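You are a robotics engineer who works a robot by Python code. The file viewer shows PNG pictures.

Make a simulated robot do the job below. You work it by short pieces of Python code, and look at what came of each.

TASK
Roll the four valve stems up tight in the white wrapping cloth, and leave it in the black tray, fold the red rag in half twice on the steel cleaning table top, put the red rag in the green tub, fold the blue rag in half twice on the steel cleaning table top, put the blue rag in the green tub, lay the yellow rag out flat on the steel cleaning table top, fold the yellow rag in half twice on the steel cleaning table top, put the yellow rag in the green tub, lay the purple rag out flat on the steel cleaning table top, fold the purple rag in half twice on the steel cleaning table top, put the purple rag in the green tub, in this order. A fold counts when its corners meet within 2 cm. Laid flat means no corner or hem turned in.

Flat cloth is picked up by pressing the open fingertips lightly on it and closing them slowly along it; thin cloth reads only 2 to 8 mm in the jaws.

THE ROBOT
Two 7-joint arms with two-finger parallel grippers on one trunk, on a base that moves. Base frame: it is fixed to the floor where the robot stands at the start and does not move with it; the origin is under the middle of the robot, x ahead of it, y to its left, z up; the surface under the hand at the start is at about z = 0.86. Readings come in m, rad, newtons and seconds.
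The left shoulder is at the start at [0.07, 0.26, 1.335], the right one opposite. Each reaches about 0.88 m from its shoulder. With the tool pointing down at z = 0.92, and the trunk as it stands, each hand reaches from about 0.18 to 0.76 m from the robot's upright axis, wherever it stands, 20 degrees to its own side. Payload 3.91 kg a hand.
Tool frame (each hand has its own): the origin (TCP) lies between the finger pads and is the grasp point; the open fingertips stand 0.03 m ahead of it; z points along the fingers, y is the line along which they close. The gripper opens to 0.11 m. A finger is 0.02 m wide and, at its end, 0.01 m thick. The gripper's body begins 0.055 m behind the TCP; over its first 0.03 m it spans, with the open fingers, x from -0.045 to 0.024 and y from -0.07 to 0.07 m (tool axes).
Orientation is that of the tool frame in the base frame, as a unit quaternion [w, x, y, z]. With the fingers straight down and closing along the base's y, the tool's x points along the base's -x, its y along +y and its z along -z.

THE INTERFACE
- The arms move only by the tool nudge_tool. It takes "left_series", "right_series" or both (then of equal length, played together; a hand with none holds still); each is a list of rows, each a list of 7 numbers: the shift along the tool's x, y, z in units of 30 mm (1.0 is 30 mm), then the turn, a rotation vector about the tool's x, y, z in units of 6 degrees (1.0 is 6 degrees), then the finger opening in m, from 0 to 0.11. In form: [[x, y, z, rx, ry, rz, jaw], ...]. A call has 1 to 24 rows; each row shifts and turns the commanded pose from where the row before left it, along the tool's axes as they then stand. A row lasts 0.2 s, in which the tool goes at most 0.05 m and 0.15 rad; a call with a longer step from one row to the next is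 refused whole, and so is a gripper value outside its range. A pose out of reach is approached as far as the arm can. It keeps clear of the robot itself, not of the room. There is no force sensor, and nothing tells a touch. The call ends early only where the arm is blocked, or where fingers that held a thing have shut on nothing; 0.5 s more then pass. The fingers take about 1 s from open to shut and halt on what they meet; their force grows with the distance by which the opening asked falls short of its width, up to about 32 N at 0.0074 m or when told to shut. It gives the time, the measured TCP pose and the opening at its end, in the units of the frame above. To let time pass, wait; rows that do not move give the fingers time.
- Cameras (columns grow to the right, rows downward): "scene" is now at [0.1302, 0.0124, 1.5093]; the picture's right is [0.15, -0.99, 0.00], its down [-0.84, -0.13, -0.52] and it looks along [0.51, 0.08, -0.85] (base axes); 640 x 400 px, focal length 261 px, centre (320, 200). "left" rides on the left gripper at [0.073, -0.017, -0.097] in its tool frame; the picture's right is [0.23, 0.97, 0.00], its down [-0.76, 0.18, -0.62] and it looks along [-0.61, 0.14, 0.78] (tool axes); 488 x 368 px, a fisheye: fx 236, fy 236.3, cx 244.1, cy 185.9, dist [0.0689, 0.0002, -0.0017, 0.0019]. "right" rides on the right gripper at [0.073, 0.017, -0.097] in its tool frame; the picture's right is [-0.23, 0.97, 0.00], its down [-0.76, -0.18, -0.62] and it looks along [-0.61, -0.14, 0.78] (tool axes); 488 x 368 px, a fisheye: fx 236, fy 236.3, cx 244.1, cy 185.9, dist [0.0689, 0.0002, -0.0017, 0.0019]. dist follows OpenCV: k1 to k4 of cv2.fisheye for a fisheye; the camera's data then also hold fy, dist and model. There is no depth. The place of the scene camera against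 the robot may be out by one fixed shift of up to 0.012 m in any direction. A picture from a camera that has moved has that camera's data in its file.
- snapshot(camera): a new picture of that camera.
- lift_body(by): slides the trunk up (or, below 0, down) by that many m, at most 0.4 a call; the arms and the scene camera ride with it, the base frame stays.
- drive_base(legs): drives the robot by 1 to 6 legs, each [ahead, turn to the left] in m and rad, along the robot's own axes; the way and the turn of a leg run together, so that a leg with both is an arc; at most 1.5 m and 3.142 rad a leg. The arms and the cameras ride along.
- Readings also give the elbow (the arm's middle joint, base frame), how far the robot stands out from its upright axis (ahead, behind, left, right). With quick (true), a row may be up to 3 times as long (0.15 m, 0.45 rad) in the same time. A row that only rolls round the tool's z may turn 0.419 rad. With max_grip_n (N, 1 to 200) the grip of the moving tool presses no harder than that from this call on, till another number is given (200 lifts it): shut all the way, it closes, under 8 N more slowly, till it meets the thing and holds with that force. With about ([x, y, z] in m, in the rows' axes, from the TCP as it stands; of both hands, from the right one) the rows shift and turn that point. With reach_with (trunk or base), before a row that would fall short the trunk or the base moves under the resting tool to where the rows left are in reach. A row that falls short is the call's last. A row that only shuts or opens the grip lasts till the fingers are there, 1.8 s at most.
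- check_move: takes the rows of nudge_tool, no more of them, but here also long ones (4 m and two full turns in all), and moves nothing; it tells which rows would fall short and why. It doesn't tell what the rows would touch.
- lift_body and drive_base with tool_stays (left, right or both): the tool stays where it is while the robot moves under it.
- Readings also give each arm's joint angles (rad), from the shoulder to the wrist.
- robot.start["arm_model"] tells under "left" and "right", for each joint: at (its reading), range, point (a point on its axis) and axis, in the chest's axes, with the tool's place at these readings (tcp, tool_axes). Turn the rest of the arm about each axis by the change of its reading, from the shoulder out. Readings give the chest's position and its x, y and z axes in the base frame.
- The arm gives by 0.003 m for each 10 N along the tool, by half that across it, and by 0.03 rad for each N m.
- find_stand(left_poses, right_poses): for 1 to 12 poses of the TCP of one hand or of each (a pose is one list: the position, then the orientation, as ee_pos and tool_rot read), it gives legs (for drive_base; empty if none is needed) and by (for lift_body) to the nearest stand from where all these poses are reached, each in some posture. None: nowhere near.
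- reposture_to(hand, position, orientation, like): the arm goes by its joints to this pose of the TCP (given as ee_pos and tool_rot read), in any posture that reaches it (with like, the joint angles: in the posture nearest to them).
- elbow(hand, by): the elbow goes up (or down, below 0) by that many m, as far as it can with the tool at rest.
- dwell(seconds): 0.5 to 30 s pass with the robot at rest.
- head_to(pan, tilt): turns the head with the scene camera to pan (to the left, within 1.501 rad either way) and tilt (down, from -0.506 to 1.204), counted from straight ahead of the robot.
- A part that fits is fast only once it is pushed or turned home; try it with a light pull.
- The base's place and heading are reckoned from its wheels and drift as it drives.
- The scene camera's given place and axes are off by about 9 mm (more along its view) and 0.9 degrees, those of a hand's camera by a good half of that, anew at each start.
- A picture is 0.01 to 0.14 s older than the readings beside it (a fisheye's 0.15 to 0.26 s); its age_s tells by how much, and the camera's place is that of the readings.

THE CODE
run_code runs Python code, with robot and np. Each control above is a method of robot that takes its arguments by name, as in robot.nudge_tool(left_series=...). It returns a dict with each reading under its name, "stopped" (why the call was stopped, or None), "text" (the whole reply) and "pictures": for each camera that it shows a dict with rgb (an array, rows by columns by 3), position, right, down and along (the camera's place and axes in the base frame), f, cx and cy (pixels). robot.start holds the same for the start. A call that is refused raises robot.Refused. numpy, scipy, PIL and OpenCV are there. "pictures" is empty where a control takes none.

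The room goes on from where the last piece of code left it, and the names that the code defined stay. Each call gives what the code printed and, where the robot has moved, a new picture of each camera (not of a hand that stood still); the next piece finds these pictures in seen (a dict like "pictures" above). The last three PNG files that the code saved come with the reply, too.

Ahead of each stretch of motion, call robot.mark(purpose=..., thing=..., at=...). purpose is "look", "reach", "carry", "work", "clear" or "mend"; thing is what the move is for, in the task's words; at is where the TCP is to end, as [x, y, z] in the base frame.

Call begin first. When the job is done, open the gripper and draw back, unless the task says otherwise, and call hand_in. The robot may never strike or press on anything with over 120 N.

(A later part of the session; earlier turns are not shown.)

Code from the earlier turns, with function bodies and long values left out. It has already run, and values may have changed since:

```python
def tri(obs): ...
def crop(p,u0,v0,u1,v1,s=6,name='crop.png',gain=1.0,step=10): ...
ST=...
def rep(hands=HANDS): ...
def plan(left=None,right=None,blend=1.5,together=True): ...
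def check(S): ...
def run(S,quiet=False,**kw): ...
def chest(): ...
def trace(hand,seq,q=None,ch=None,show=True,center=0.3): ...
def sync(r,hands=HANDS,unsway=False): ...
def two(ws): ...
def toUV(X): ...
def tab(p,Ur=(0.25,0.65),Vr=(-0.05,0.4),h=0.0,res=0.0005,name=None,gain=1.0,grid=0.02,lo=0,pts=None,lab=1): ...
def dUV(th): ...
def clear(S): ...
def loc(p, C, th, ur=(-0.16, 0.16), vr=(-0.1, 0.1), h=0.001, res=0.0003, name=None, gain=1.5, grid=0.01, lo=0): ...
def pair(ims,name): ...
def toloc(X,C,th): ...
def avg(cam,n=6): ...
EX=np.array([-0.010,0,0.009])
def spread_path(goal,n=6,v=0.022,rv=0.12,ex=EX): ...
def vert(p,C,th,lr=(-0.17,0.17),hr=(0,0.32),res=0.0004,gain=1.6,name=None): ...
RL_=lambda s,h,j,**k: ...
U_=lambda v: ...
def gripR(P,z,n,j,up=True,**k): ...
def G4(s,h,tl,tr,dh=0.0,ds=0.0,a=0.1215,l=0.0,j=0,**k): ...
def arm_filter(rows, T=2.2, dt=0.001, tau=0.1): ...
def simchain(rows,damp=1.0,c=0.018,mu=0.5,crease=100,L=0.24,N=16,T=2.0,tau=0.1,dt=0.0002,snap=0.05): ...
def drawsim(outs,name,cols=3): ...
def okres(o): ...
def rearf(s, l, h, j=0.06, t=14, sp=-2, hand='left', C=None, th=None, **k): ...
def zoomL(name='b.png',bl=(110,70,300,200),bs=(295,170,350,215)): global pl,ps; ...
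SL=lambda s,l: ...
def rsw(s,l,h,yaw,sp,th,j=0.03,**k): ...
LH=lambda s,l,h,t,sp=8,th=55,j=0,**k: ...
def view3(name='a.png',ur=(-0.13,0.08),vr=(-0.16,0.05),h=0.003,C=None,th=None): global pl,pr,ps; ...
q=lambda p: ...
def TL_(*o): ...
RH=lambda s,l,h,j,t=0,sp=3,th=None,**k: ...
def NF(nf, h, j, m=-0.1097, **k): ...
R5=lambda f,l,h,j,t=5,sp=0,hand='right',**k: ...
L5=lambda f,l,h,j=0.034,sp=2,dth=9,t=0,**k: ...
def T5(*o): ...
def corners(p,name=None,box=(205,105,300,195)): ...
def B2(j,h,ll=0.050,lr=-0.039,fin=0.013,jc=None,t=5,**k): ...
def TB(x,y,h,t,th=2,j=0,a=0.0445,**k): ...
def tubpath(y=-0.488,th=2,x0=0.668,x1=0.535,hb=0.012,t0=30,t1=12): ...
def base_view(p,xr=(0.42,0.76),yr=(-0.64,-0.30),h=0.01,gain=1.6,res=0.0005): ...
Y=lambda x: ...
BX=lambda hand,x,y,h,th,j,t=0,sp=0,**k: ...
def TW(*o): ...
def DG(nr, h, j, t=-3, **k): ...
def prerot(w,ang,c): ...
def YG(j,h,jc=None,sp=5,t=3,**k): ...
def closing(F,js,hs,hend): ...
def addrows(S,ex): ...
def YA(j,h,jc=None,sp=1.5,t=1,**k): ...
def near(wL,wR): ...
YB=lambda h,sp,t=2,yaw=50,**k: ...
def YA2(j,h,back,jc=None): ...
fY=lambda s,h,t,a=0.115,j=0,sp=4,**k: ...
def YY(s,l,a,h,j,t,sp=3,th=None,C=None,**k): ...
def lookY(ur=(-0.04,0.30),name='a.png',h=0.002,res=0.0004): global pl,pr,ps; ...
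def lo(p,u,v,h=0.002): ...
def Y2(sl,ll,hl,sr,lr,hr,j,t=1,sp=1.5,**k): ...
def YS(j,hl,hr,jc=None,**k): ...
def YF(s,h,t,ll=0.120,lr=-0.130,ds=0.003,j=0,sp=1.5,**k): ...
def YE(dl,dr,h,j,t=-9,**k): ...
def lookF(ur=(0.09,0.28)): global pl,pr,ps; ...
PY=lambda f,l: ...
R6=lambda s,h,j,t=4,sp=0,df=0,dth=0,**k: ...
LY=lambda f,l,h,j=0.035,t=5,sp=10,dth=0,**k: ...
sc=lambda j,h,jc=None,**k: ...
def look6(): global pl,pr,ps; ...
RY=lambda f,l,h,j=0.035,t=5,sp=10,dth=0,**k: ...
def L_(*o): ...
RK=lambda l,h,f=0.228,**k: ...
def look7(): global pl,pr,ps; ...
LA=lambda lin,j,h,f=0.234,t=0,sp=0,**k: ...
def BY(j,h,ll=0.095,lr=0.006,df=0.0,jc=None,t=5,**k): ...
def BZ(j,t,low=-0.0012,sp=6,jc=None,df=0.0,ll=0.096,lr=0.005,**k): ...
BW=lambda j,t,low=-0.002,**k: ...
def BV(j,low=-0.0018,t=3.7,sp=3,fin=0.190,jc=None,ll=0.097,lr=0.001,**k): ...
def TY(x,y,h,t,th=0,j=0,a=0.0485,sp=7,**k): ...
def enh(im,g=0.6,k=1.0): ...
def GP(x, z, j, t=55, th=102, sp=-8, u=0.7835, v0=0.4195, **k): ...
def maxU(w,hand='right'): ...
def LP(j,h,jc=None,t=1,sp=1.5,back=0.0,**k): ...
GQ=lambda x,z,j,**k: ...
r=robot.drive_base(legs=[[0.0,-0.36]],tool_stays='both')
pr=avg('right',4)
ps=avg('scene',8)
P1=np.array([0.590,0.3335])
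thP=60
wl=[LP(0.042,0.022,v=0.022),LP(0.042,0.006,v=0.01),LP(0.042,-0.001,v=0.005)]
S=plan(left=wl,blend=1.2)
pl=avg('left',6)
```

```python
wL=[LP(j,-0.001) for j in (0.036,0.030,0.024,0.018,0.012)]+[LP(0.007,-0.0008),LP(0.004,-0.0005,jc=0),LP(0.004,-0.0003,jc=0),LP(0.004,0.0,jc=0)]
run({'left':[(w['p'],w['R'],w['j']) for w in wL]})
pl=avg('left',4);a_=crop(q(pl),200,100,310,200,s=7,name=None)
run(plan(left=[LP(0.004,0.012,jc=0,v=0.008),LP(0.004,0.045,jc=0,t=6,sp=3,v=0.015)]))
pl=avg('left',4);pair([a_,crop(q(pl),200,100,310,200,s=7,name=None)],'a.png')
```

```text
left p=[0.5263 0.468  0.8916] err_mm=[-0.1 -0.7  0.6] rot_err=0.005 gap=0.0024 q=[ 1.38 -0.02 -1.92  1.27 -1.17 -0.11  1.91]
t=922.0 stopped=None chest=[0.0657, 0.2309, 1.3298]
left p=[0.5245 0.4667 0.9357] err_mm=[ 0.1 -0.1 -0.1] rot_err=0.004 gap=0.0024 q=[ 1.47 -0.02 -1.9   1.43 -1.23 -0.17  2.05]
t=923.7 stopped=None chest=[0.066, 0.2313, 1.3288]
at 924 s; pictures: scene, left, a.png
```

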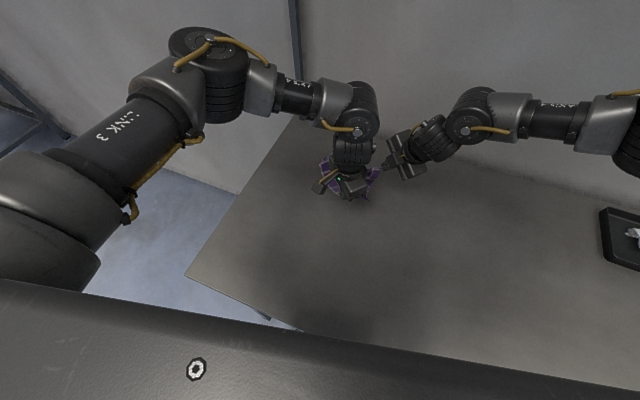

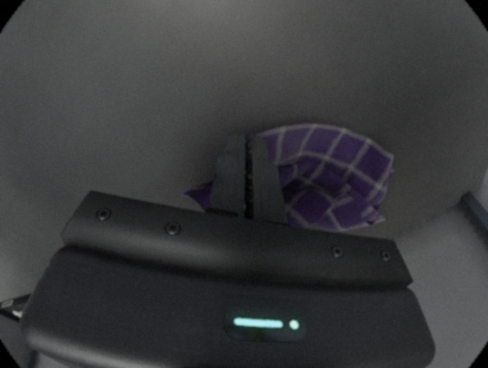

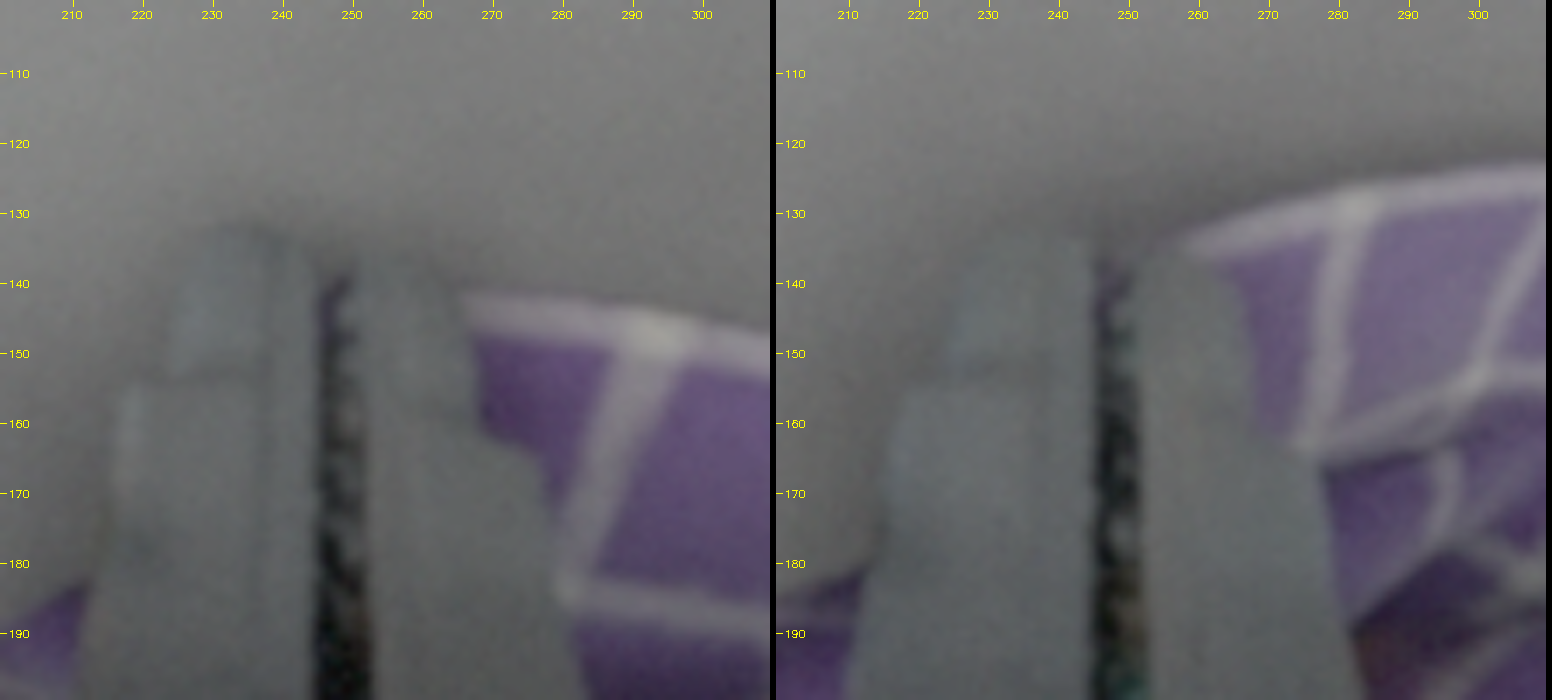

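```python
b=ST['rd']['robot x, y, heading'];thY=25.5;Bs=toUV([b[0],b[1],0])[:2];CeY=Bs+0.355*dUV(thY)-0.025*dUV(thY+90);print(Bs,CeY)
goal=fY(0.295,0.305,34,a=0.10)
ws=spread_path(goal,ex=np.array([0,0,0.025]))
S=plan(**two(ws));print(len(S['left']),check(S),clear(S).min(),max(maxU(dict(p=p,R=R))[0] for p,R,j in S['right']))
assert 'every' in check(S) and clear(S).min()>0.02
robot.mark(purpose='carry',thing='purple rag',at=list(goal[0]['p']))
run(S)
ps=avg('scene',6);pl=avg('left',5);pr=avg('right',5)
vert(q(ps),CeY+0.30*dUV(thY),thY,lr=(-0.18,0.18),hr=(-0.02,0.34),res=0.0005,gain=1.1,name='a.png')
pair([crop(q(pl),130,20,260,215,s=4,name=None),crop(q(pr),240,15,370,245,s=4,name=None)],'b.png')
```

```text
[0.1129 0.2127] [0.4639 0.2712]
edge now 0.147, goal 0.201
15 every row is in reach 0.064 0.801
left p=[0.6049 0.5741 1.1908] err_mm=[ 0.3  0.4 -0. ] rot_err=0.003 gap=0.0024 q=[ 1.97  0.21 -1.92  1.67 -1.13 -0.22  1.44]
right p=[0.6919 0.3893 1.1901] err_mm=[-0.6 -0.1 -0.7] rot_err=0.003 gap=0.0017 q=[ 1.9   0.37 -1.8   1.74 -1.22 -0.29  1.35]
t=927.3 stopped=None chest=[0.0659, 0.2314, 1.3362]
at 928 s; pictures: scene, right, left, a.png, b.png
```

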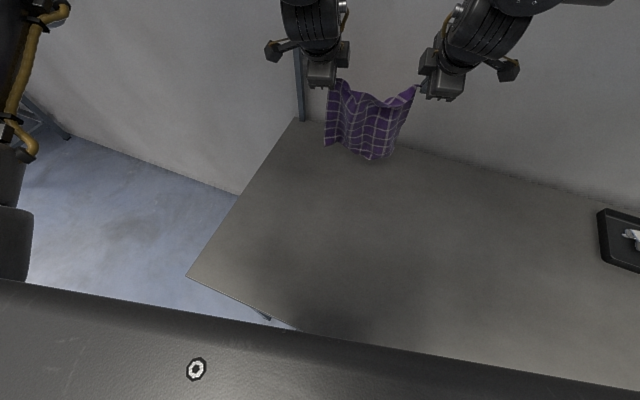

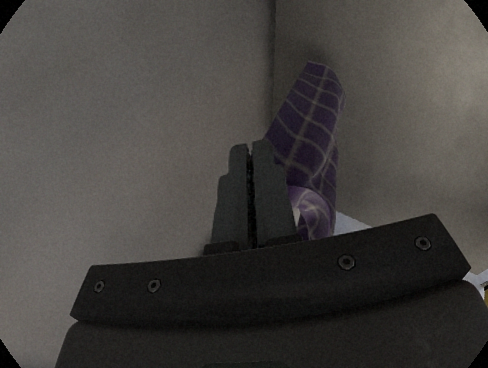

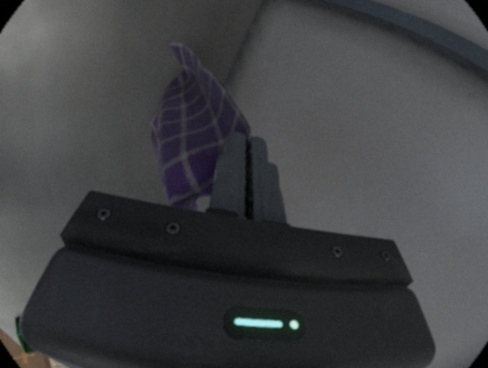

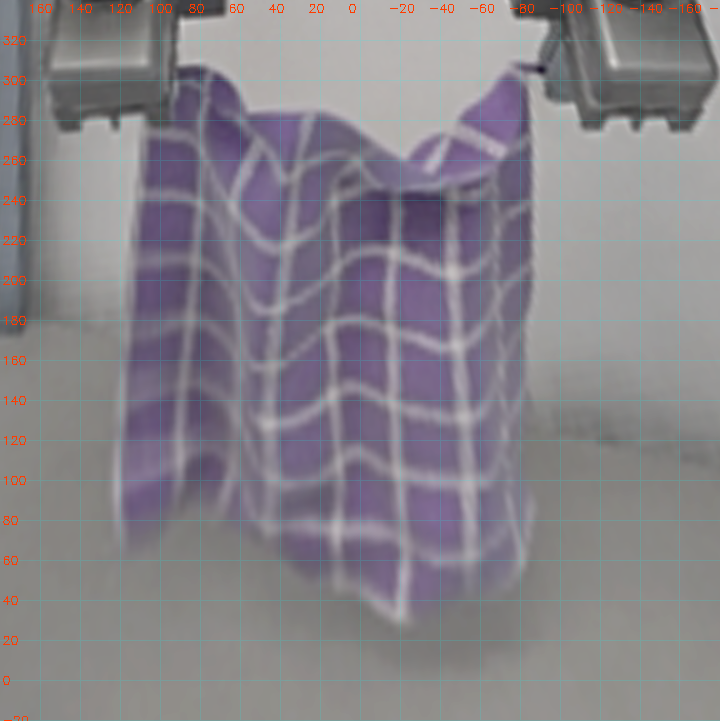

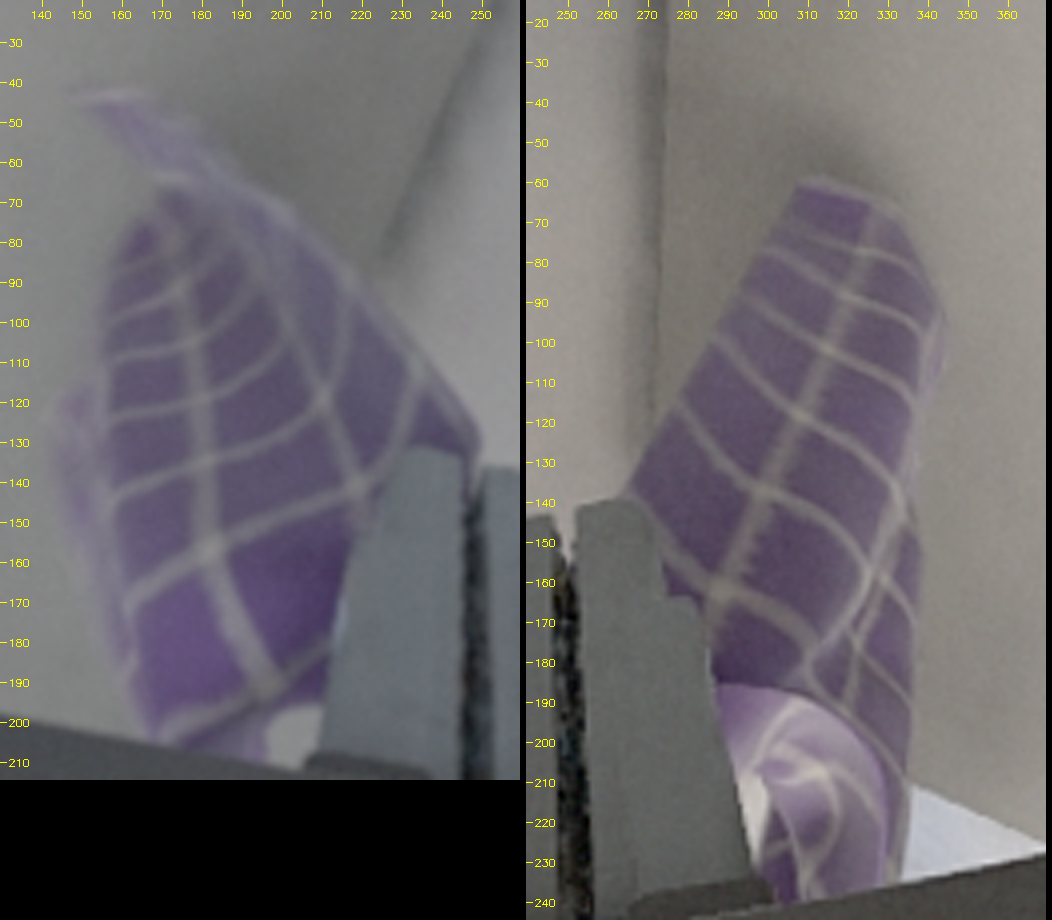

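```python
ws=[fY(0.305,0.285,34,a=0.117,v=0.008)]
S=plan(**two(ws));print(len(S['left']),check(S))
robot.mark(purpose='work',thing='purple rag',at=list(ws[-1][0]['p']))
run(S)
def lookH(s=0.305):
    global ps,pl,pr
    ps=avg('scene',6);pl=avg('left',5);pr=avg('right',5)
    vert(q(ps),CeY+s*dUV(thY),thY,lr=(-0.18,0.18),hr=(-0.02,0.32),res=0.0005,gain=1.1,name='a.png')
    pair([crop(q(pl),130,20,270,215,s=4,name=None),crop(q(pr),230,15,370,245,s=4,name=None),crop(q(ps),310,75,430,180,s=5,name=None)],'b.png')
lookH()
```

```text
6 every row is in reach
left p=[0.6068 0.5936 1.1704] err_mm=[ 0.5  0.2 -0.4] rot_err=0.004 gap=0.0024 q=[ 1.93  0.25 -1.94  1.66 -1.09 -0.25  1.39]
right p=[0.7091 0.3784 1.1707] err_mm=[ 0.3  0.  -0.1] rot_err=0.001 gap=0.0017 q=[ 1.86  0.4  -1.82  1.72 -1.18 -0.31  1.28]
t=931.9 stopped=None chest=[0.066, 0.2314, 1.3363]
at 933 s; pictures: scene, right, left, a.png, b.png
```

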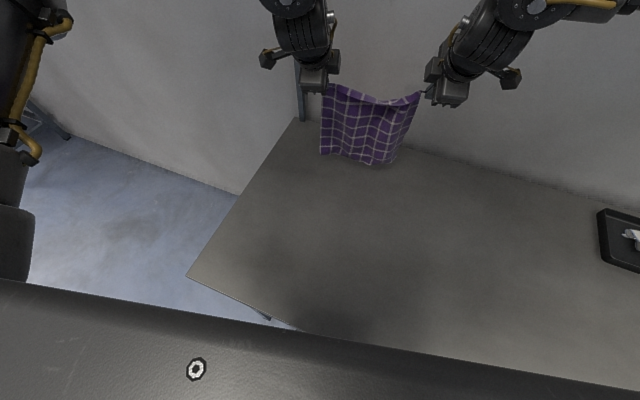

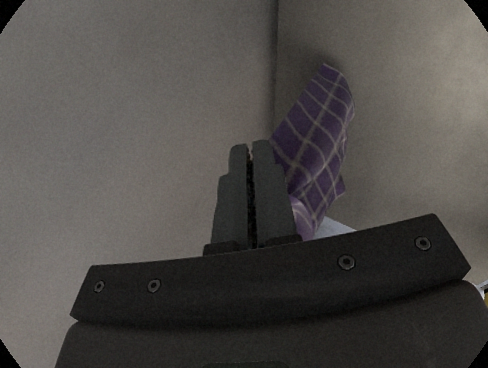

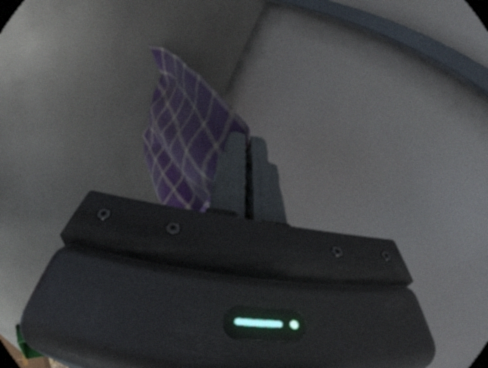

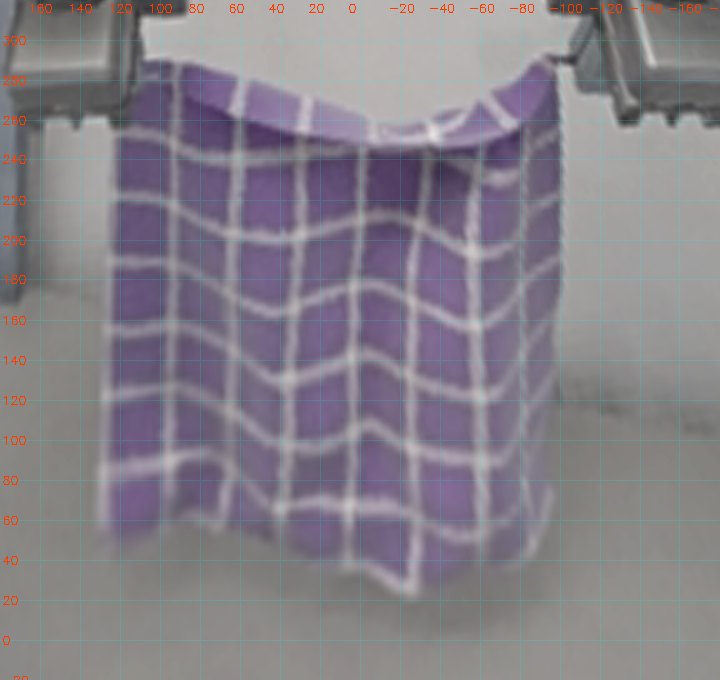

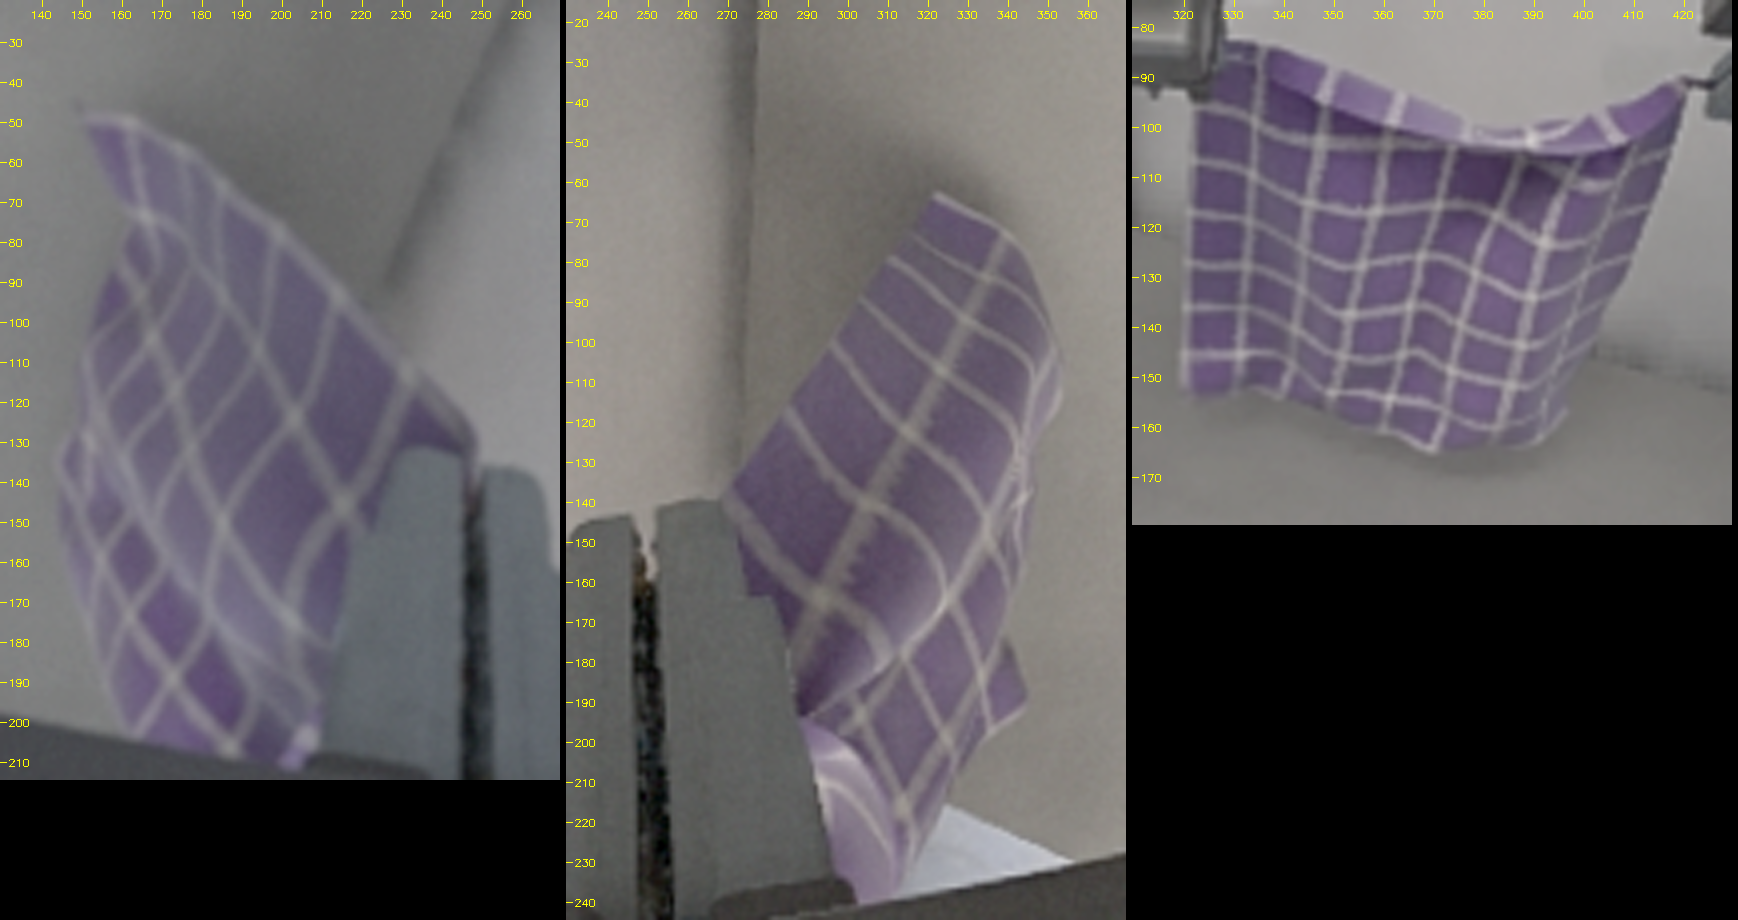

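```python
ws=[fY(0.305,0.283,34,a=0.123,v=0.004)]
run(plan(**two(ws)))
lookH()
```

```text
left p=[0.6042 0.5985 1.1691] err_mm=[ 0.5 -0.3  0.3] rot_err=0.004 gap=0.0024 q=[ 1.93  0.26 -1.95  1.67 -1.09 -0.25  1.38]
right p=[0.7113 0.3728 1.1688] err_mm=[-0.1 -0.2 -0. ] rot_err=0.001 gap=0.0017 q=[ 1.86  0.42 -1.82  1.73 -1.18 -0.32  1.27]
t=934.7 stopped=None chest=[0.066, 0.2311, 1.3363]
at 935 s; pictures: scene, right, left, a.png, b.png
```

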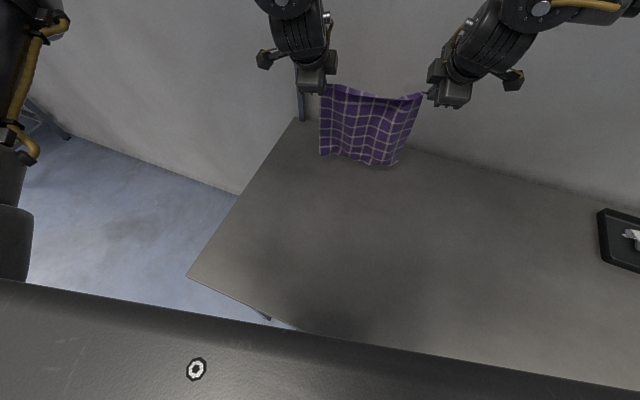

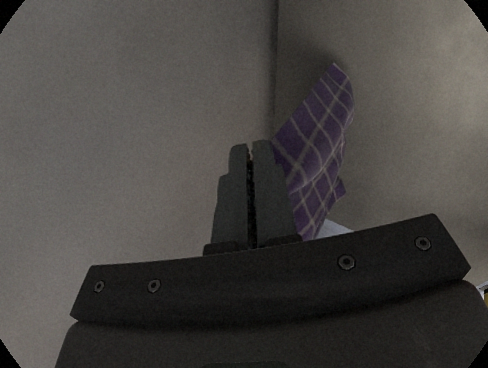

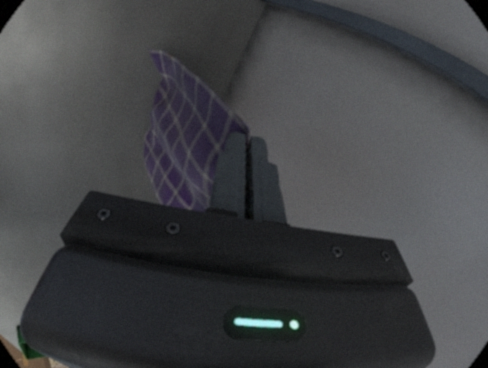

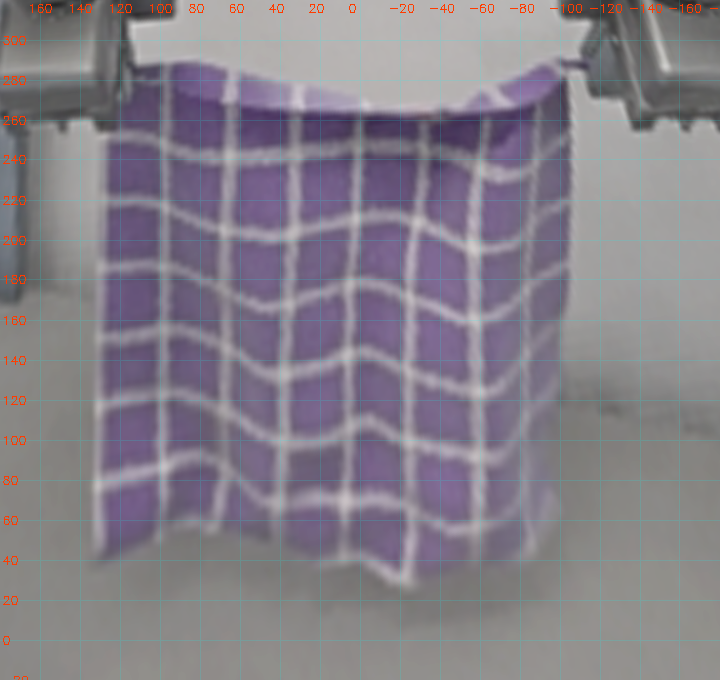

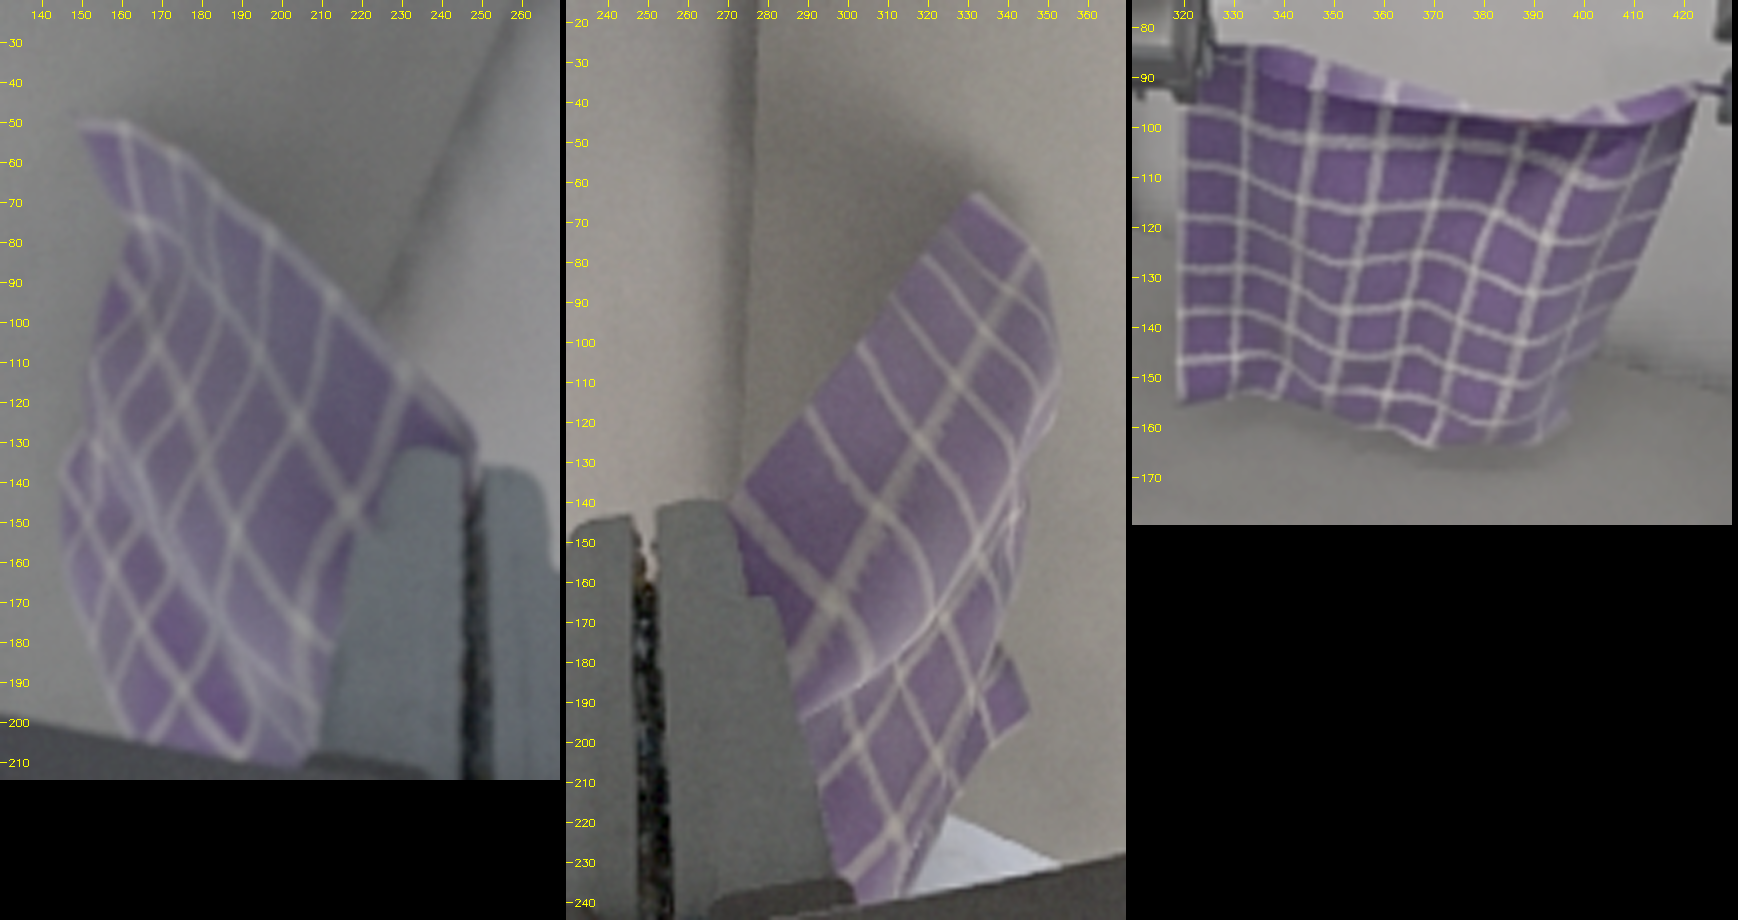

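```python
Ch=CeY+0.305*dUV(thY)
def LH_(*o):
    X,e=tri(list(o));return np.round(toloc(X,Ch,thY)*1000,1),[float(x) for x in e]
for a,b in (((318.7,155.7),(149,50)),((319,146.5),(161,50)),((319,137.3),(174,58)),((319,128),(184.5,67)),((319.3,118),(197,78)),((329.8,153.3),(159,72)),((330.3,145.8),(164,75))):
    print('L',LH_((ps,*a),(pl,*b)))
for a,b in (((396.5,157),(332,62.5)),((391,162.7),(346.5,78)),((393,156),(341,87)),((381.5,163),(353,100)),((369,164),(353,118))):
    print('R',LH_((ps,*a),(pr,*b)))
pair([crop(q(ps),312,135,405,172,s=14,name=None,step=5)],'a.png')
pair([crop(q(pl),135,35,200,190,s=6,name=None),crop(q(pr),305,55,365,220,s=6,name=None)],'b.png')
```

```text
L (array([ -7.1, 128.3,  49.5]), [0.0037, 0.0037])
L (array([  4. , 131.7,  75.1]), [0.0006, 0.0006])
L (array([  9.9, 131.3, 108.1]), [0.0019, 0.0019])
L (array([ 10.2, 131.1, 143.2]), [0.0018, 0.0018])
L (array([ 10.7, 130.6, 177.5]), [0.0013, 0.0013])
L (array([ 8.5, 96.3, 49.4]), [0.004, 0.004])
L (array([ 9.6, 98.5, 77.7]), [0.0006, 0.0006])
R (array([  19.6, -104.3,   47.7]), [0.0035, 0.0035])
R (array([ -2.6, -86. ,  48.3]), [0.0, 0.0001])
R (array([ -2.3, -84.7,  78.4]), [0.0006, 0.0006])
R (array([-13.3, -56.9,  54.7]), [0.0004, 0.0004])
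R (array([-11.8, -21.8,  42.4]), [0.0008, 0.0008])
at 935 s; pictures: a.png, b.png
```

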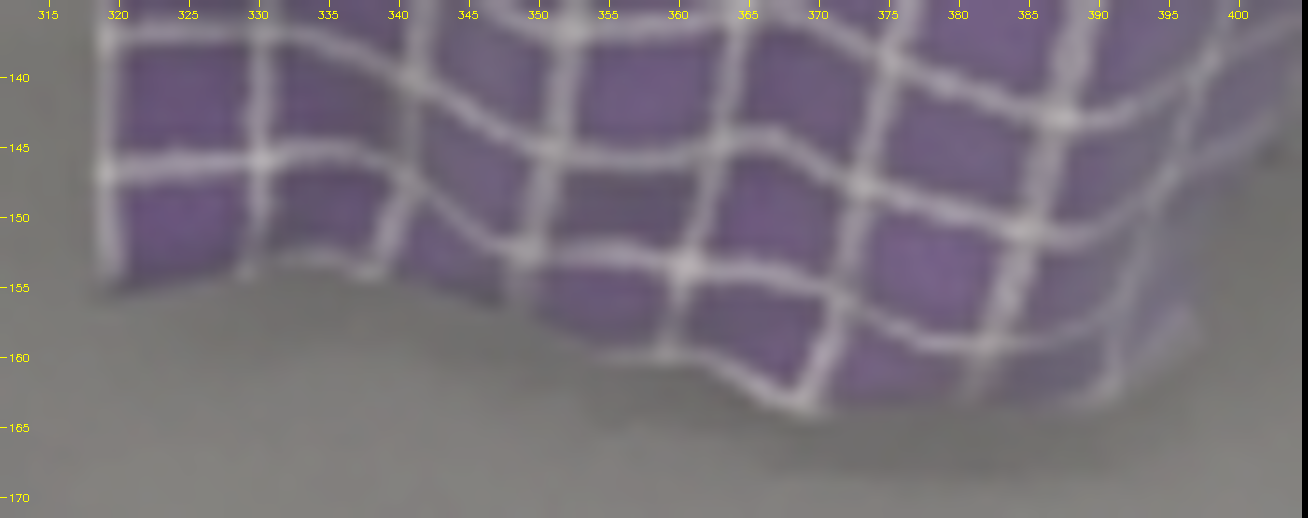

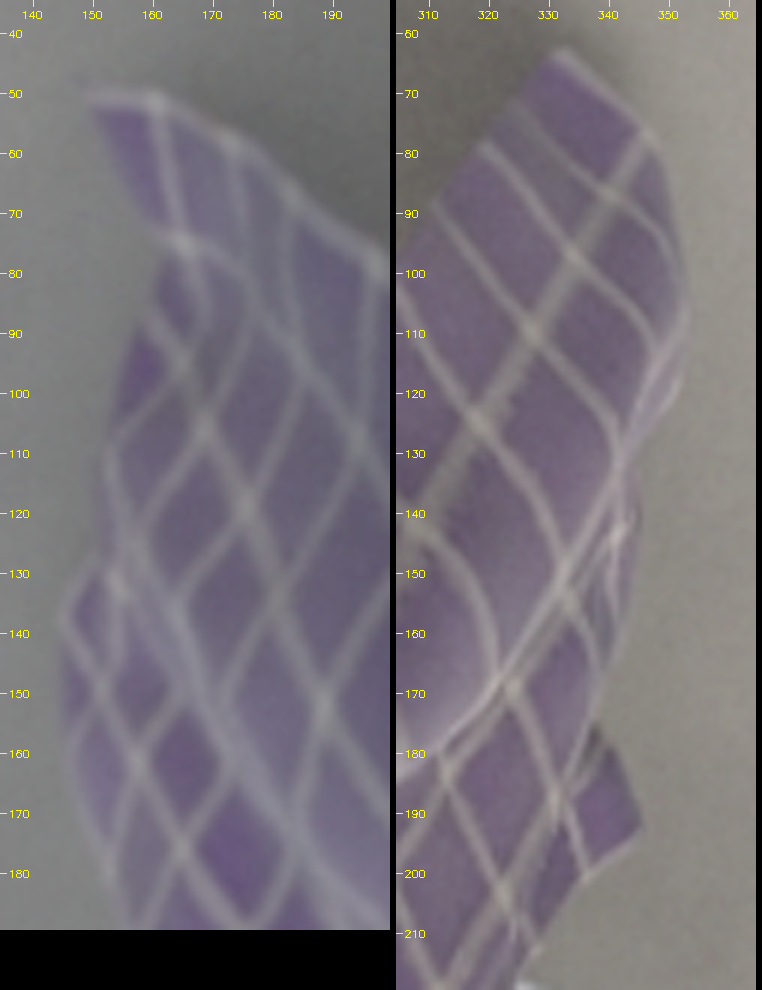

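```python
aP=0.1245
ws=[fY(0.302,0.247,34,a=aP,v=0.014),fY(0.280,0.236,33,a=aP,v=0.018),fY(0.235,0.220,31,a=aP,v=0.022),fY(0.185,0.186,28,a=aP,v=0.022)]
S=plan(**two(ws));print(len(S['left']),check(S))
robot.mark(purpose='work',thing='purple rag',at=list(fY(0,0.006,14,a=aP)[0]['p']))
run(S)
ps=avg('scene',6);pl=avg('left',5);pr=avg('right',5)
pair([crop(q(pl),130,20,270,215,s=4,name=None),crop(q(pr),230,15,370,245,s=4,name=None),crop(q(ps),305,95,435,200,s=5,name=None)],'b.png')
```

```text
11 every row is in reach
left p=[0.498  0.549  1.0731] err_mm=[ 0.8 -0.6 -0.3] rot_err=0.004 gap=0.0024 q=[ 1.83  0.25 -2.01  2.04 -1.14 -0.44  1.73]
right p=[0.606  0.3212 1.0734] err_mm=[-0.2  0.1 -0. ] rot_err=0.002 gap=0.0017 q=[ 1.74  0.43 -1.89  2.1  -1.25 -0.49  1.62]
t=939.1 stopped=None chest=[0.0661, 0.2313, 1.335]
at 939 s; pictures: scene, right, left, b.png
```

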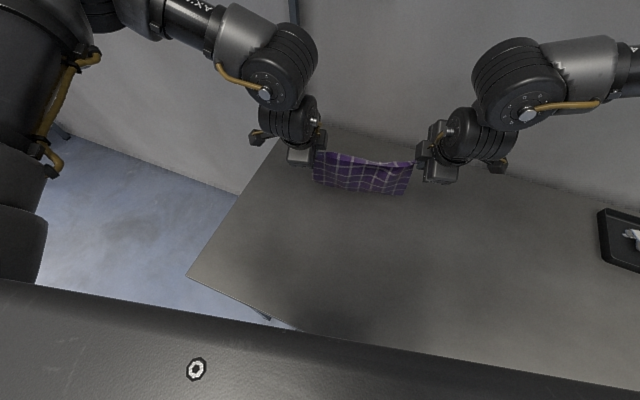

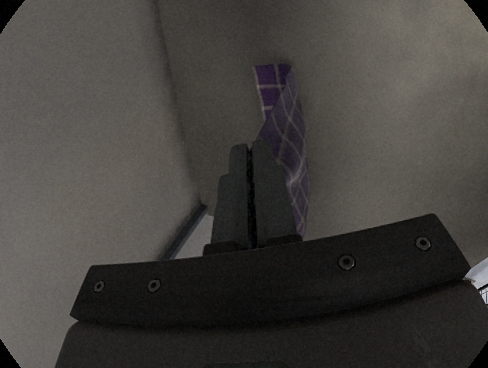

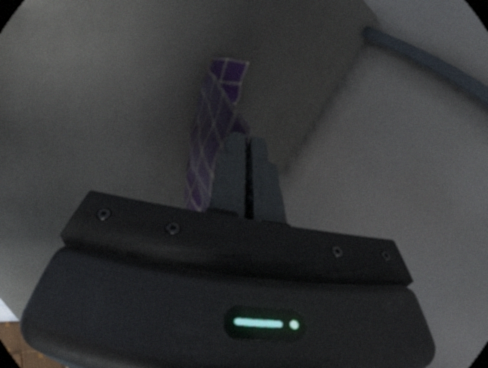

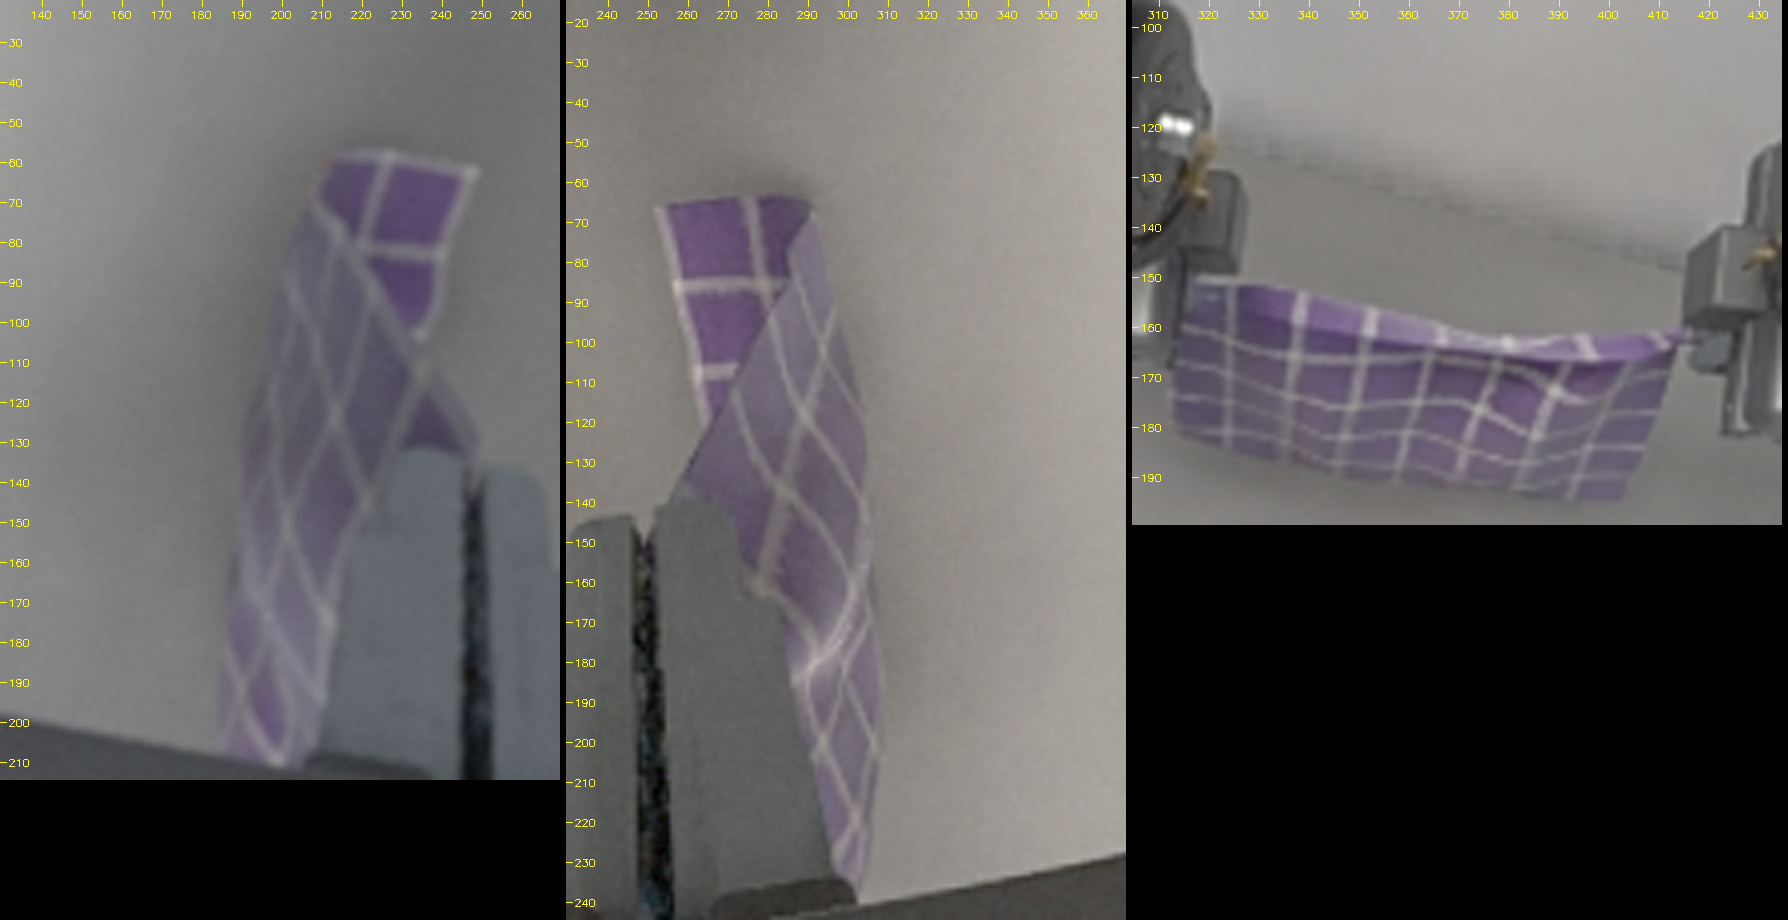

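```python
ws=[fY(0.115,0.118,23,a=aP,v=0.026),fY(0.03,0.04,19,a=aP,v=0.026),fY(0.004,0.024,18,a=aP,v=0.014)]
S=plan(**two(ws));print(len(S['left']),check(S))
run(S)
def lookY(ur=(-0.04,0.30),name='c.png',h=0.002,res=0.0004):
    global ps,pl,pr
    ps=avg('scene',6);pl=avg('left',5);pr=avg('right',5)
    pair([loc(q(p),CeY,thY,ur=ur,vr=vr,h=h,res=res,gain=1.2,grid=0.02) for p,vr in ((pl,(0.04,0.18)),(ps,(-0.17,0.17)),(pr,(-0.18,-0.04)))],name)
lookY()
crop(q(ps),290,215,410,290,s=10,name='d.png');
```

```text
12 every row is in reach
left p=[0.3383 0.4737 0.9133] err_mm=[ 0.2 -0.1 -0.2] rot_err=0.004 gap=0.0024 q=[ 1.45  0.03 -2.23  2.24 -1.23 -0.79  2.2 ]
right p=[0.4469 0.2457 0.9131] err_mm=[-0.2  0.5 -0.4] rot_err=0.001 gap=0.0017 q=[ 1.4   0.23 -2.2   2.31 -1.27 -0.87  2.08]
t=942.2 stopped=None chest=[0.0658, 0.2314, 1.3337]
at 942 s; pictures: scene, right, left, c.png, d.png
```

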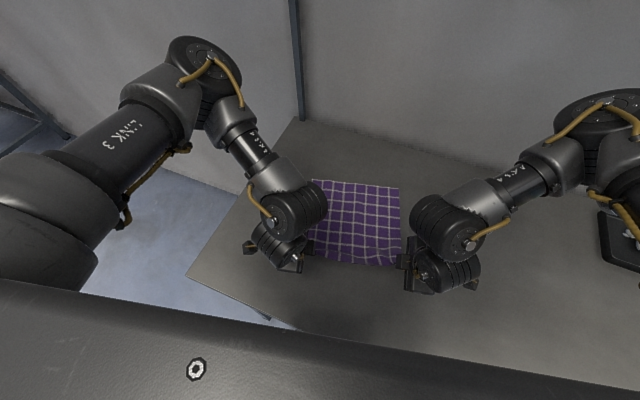

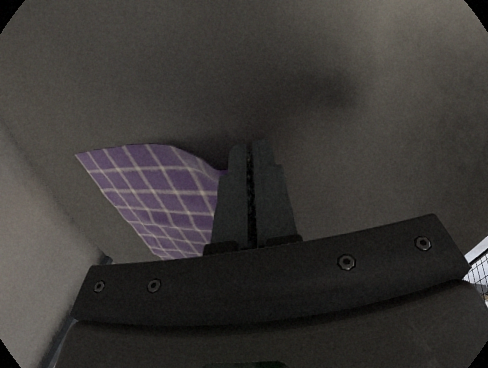

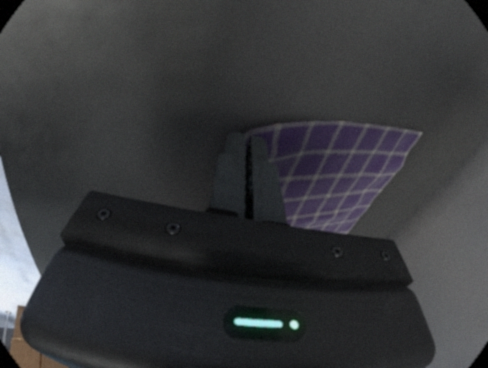

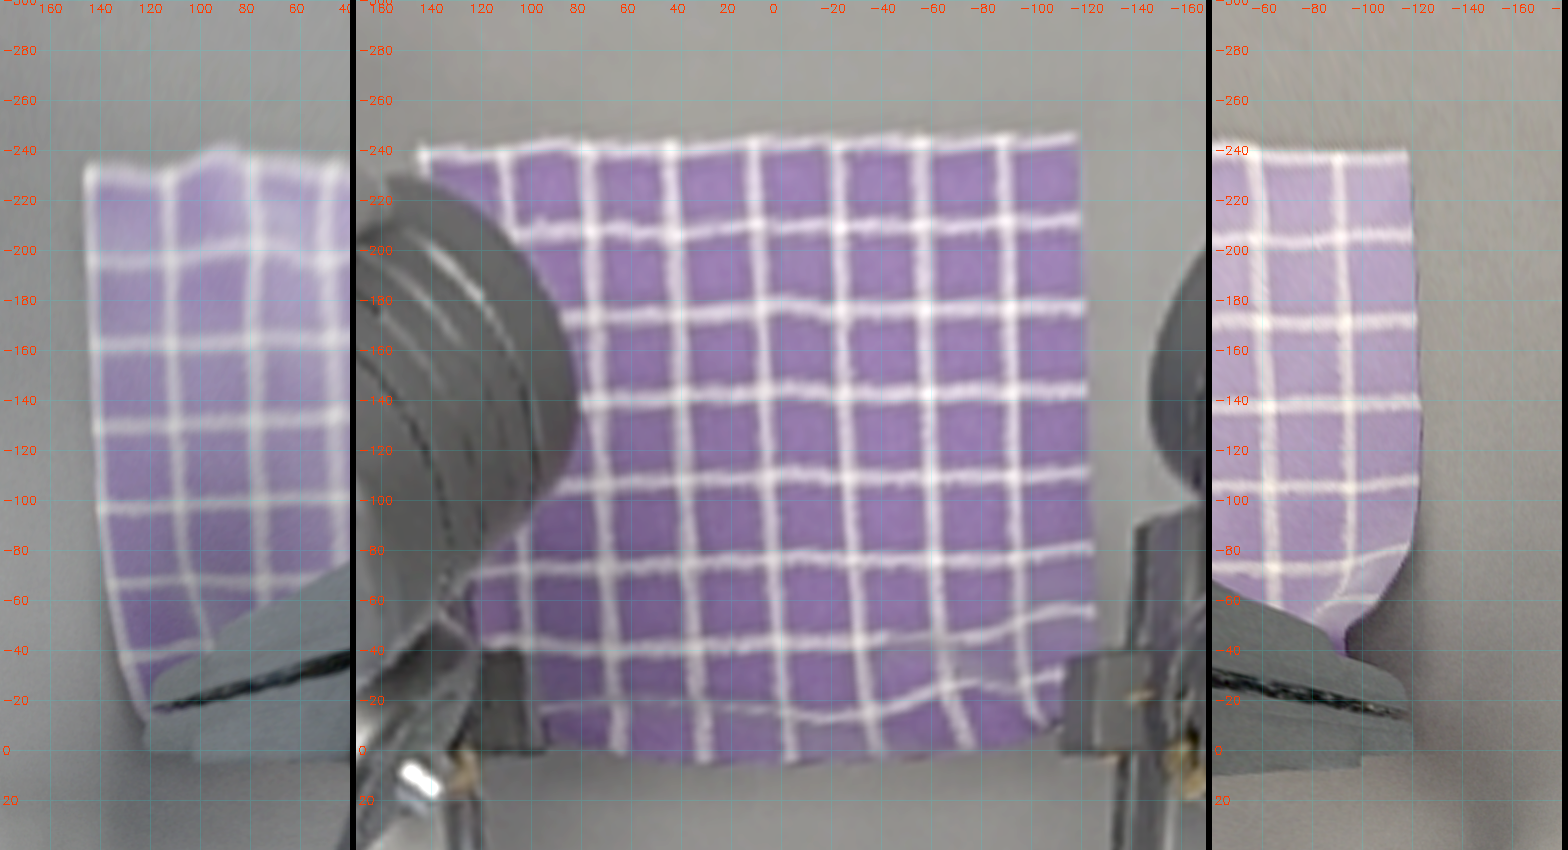

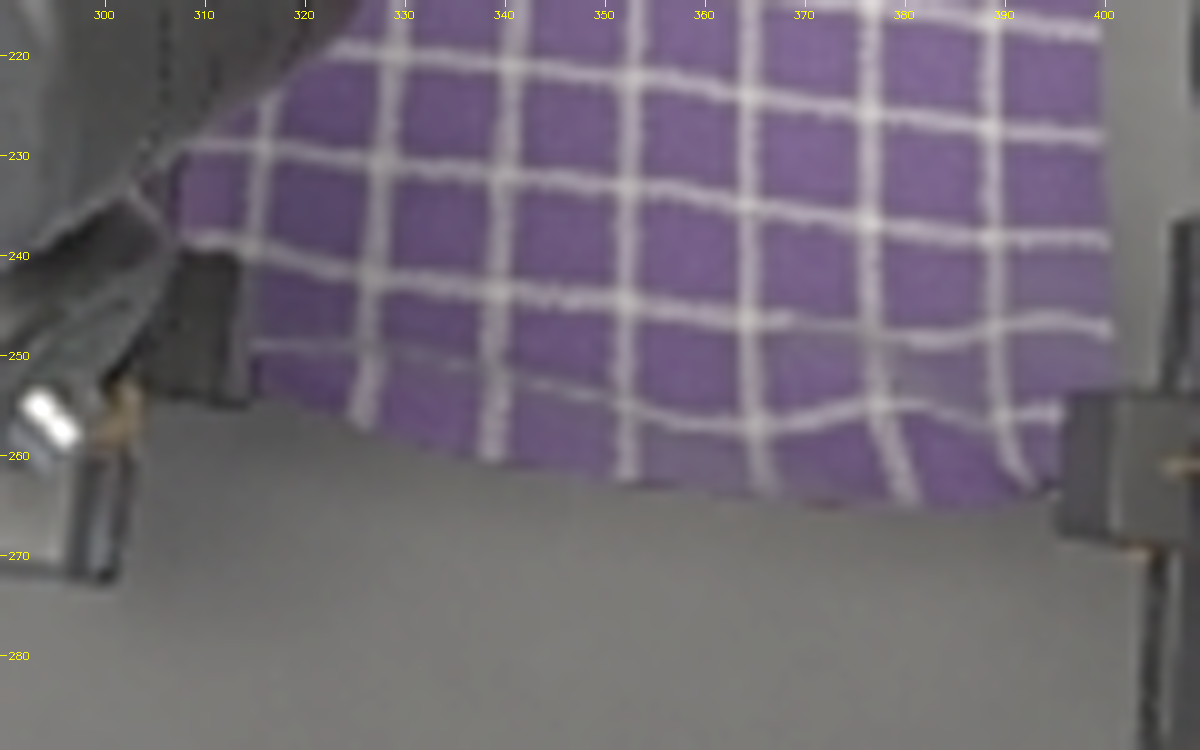

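```python
lookY()
pair([crop(q(pl),100,10,420,300,s=2.6,name=None,step=20),crop(q(pr),70,10,390,300,s=2.6,name=None,step=20)],'a.png')
crop(q(ps),200,100,440,300,s=4,name='b.png',step=20);
print(EX)
```

```text
[-0.01   0.     0.009]
at 942 s; pictures: c.png, a.png, b.png
```

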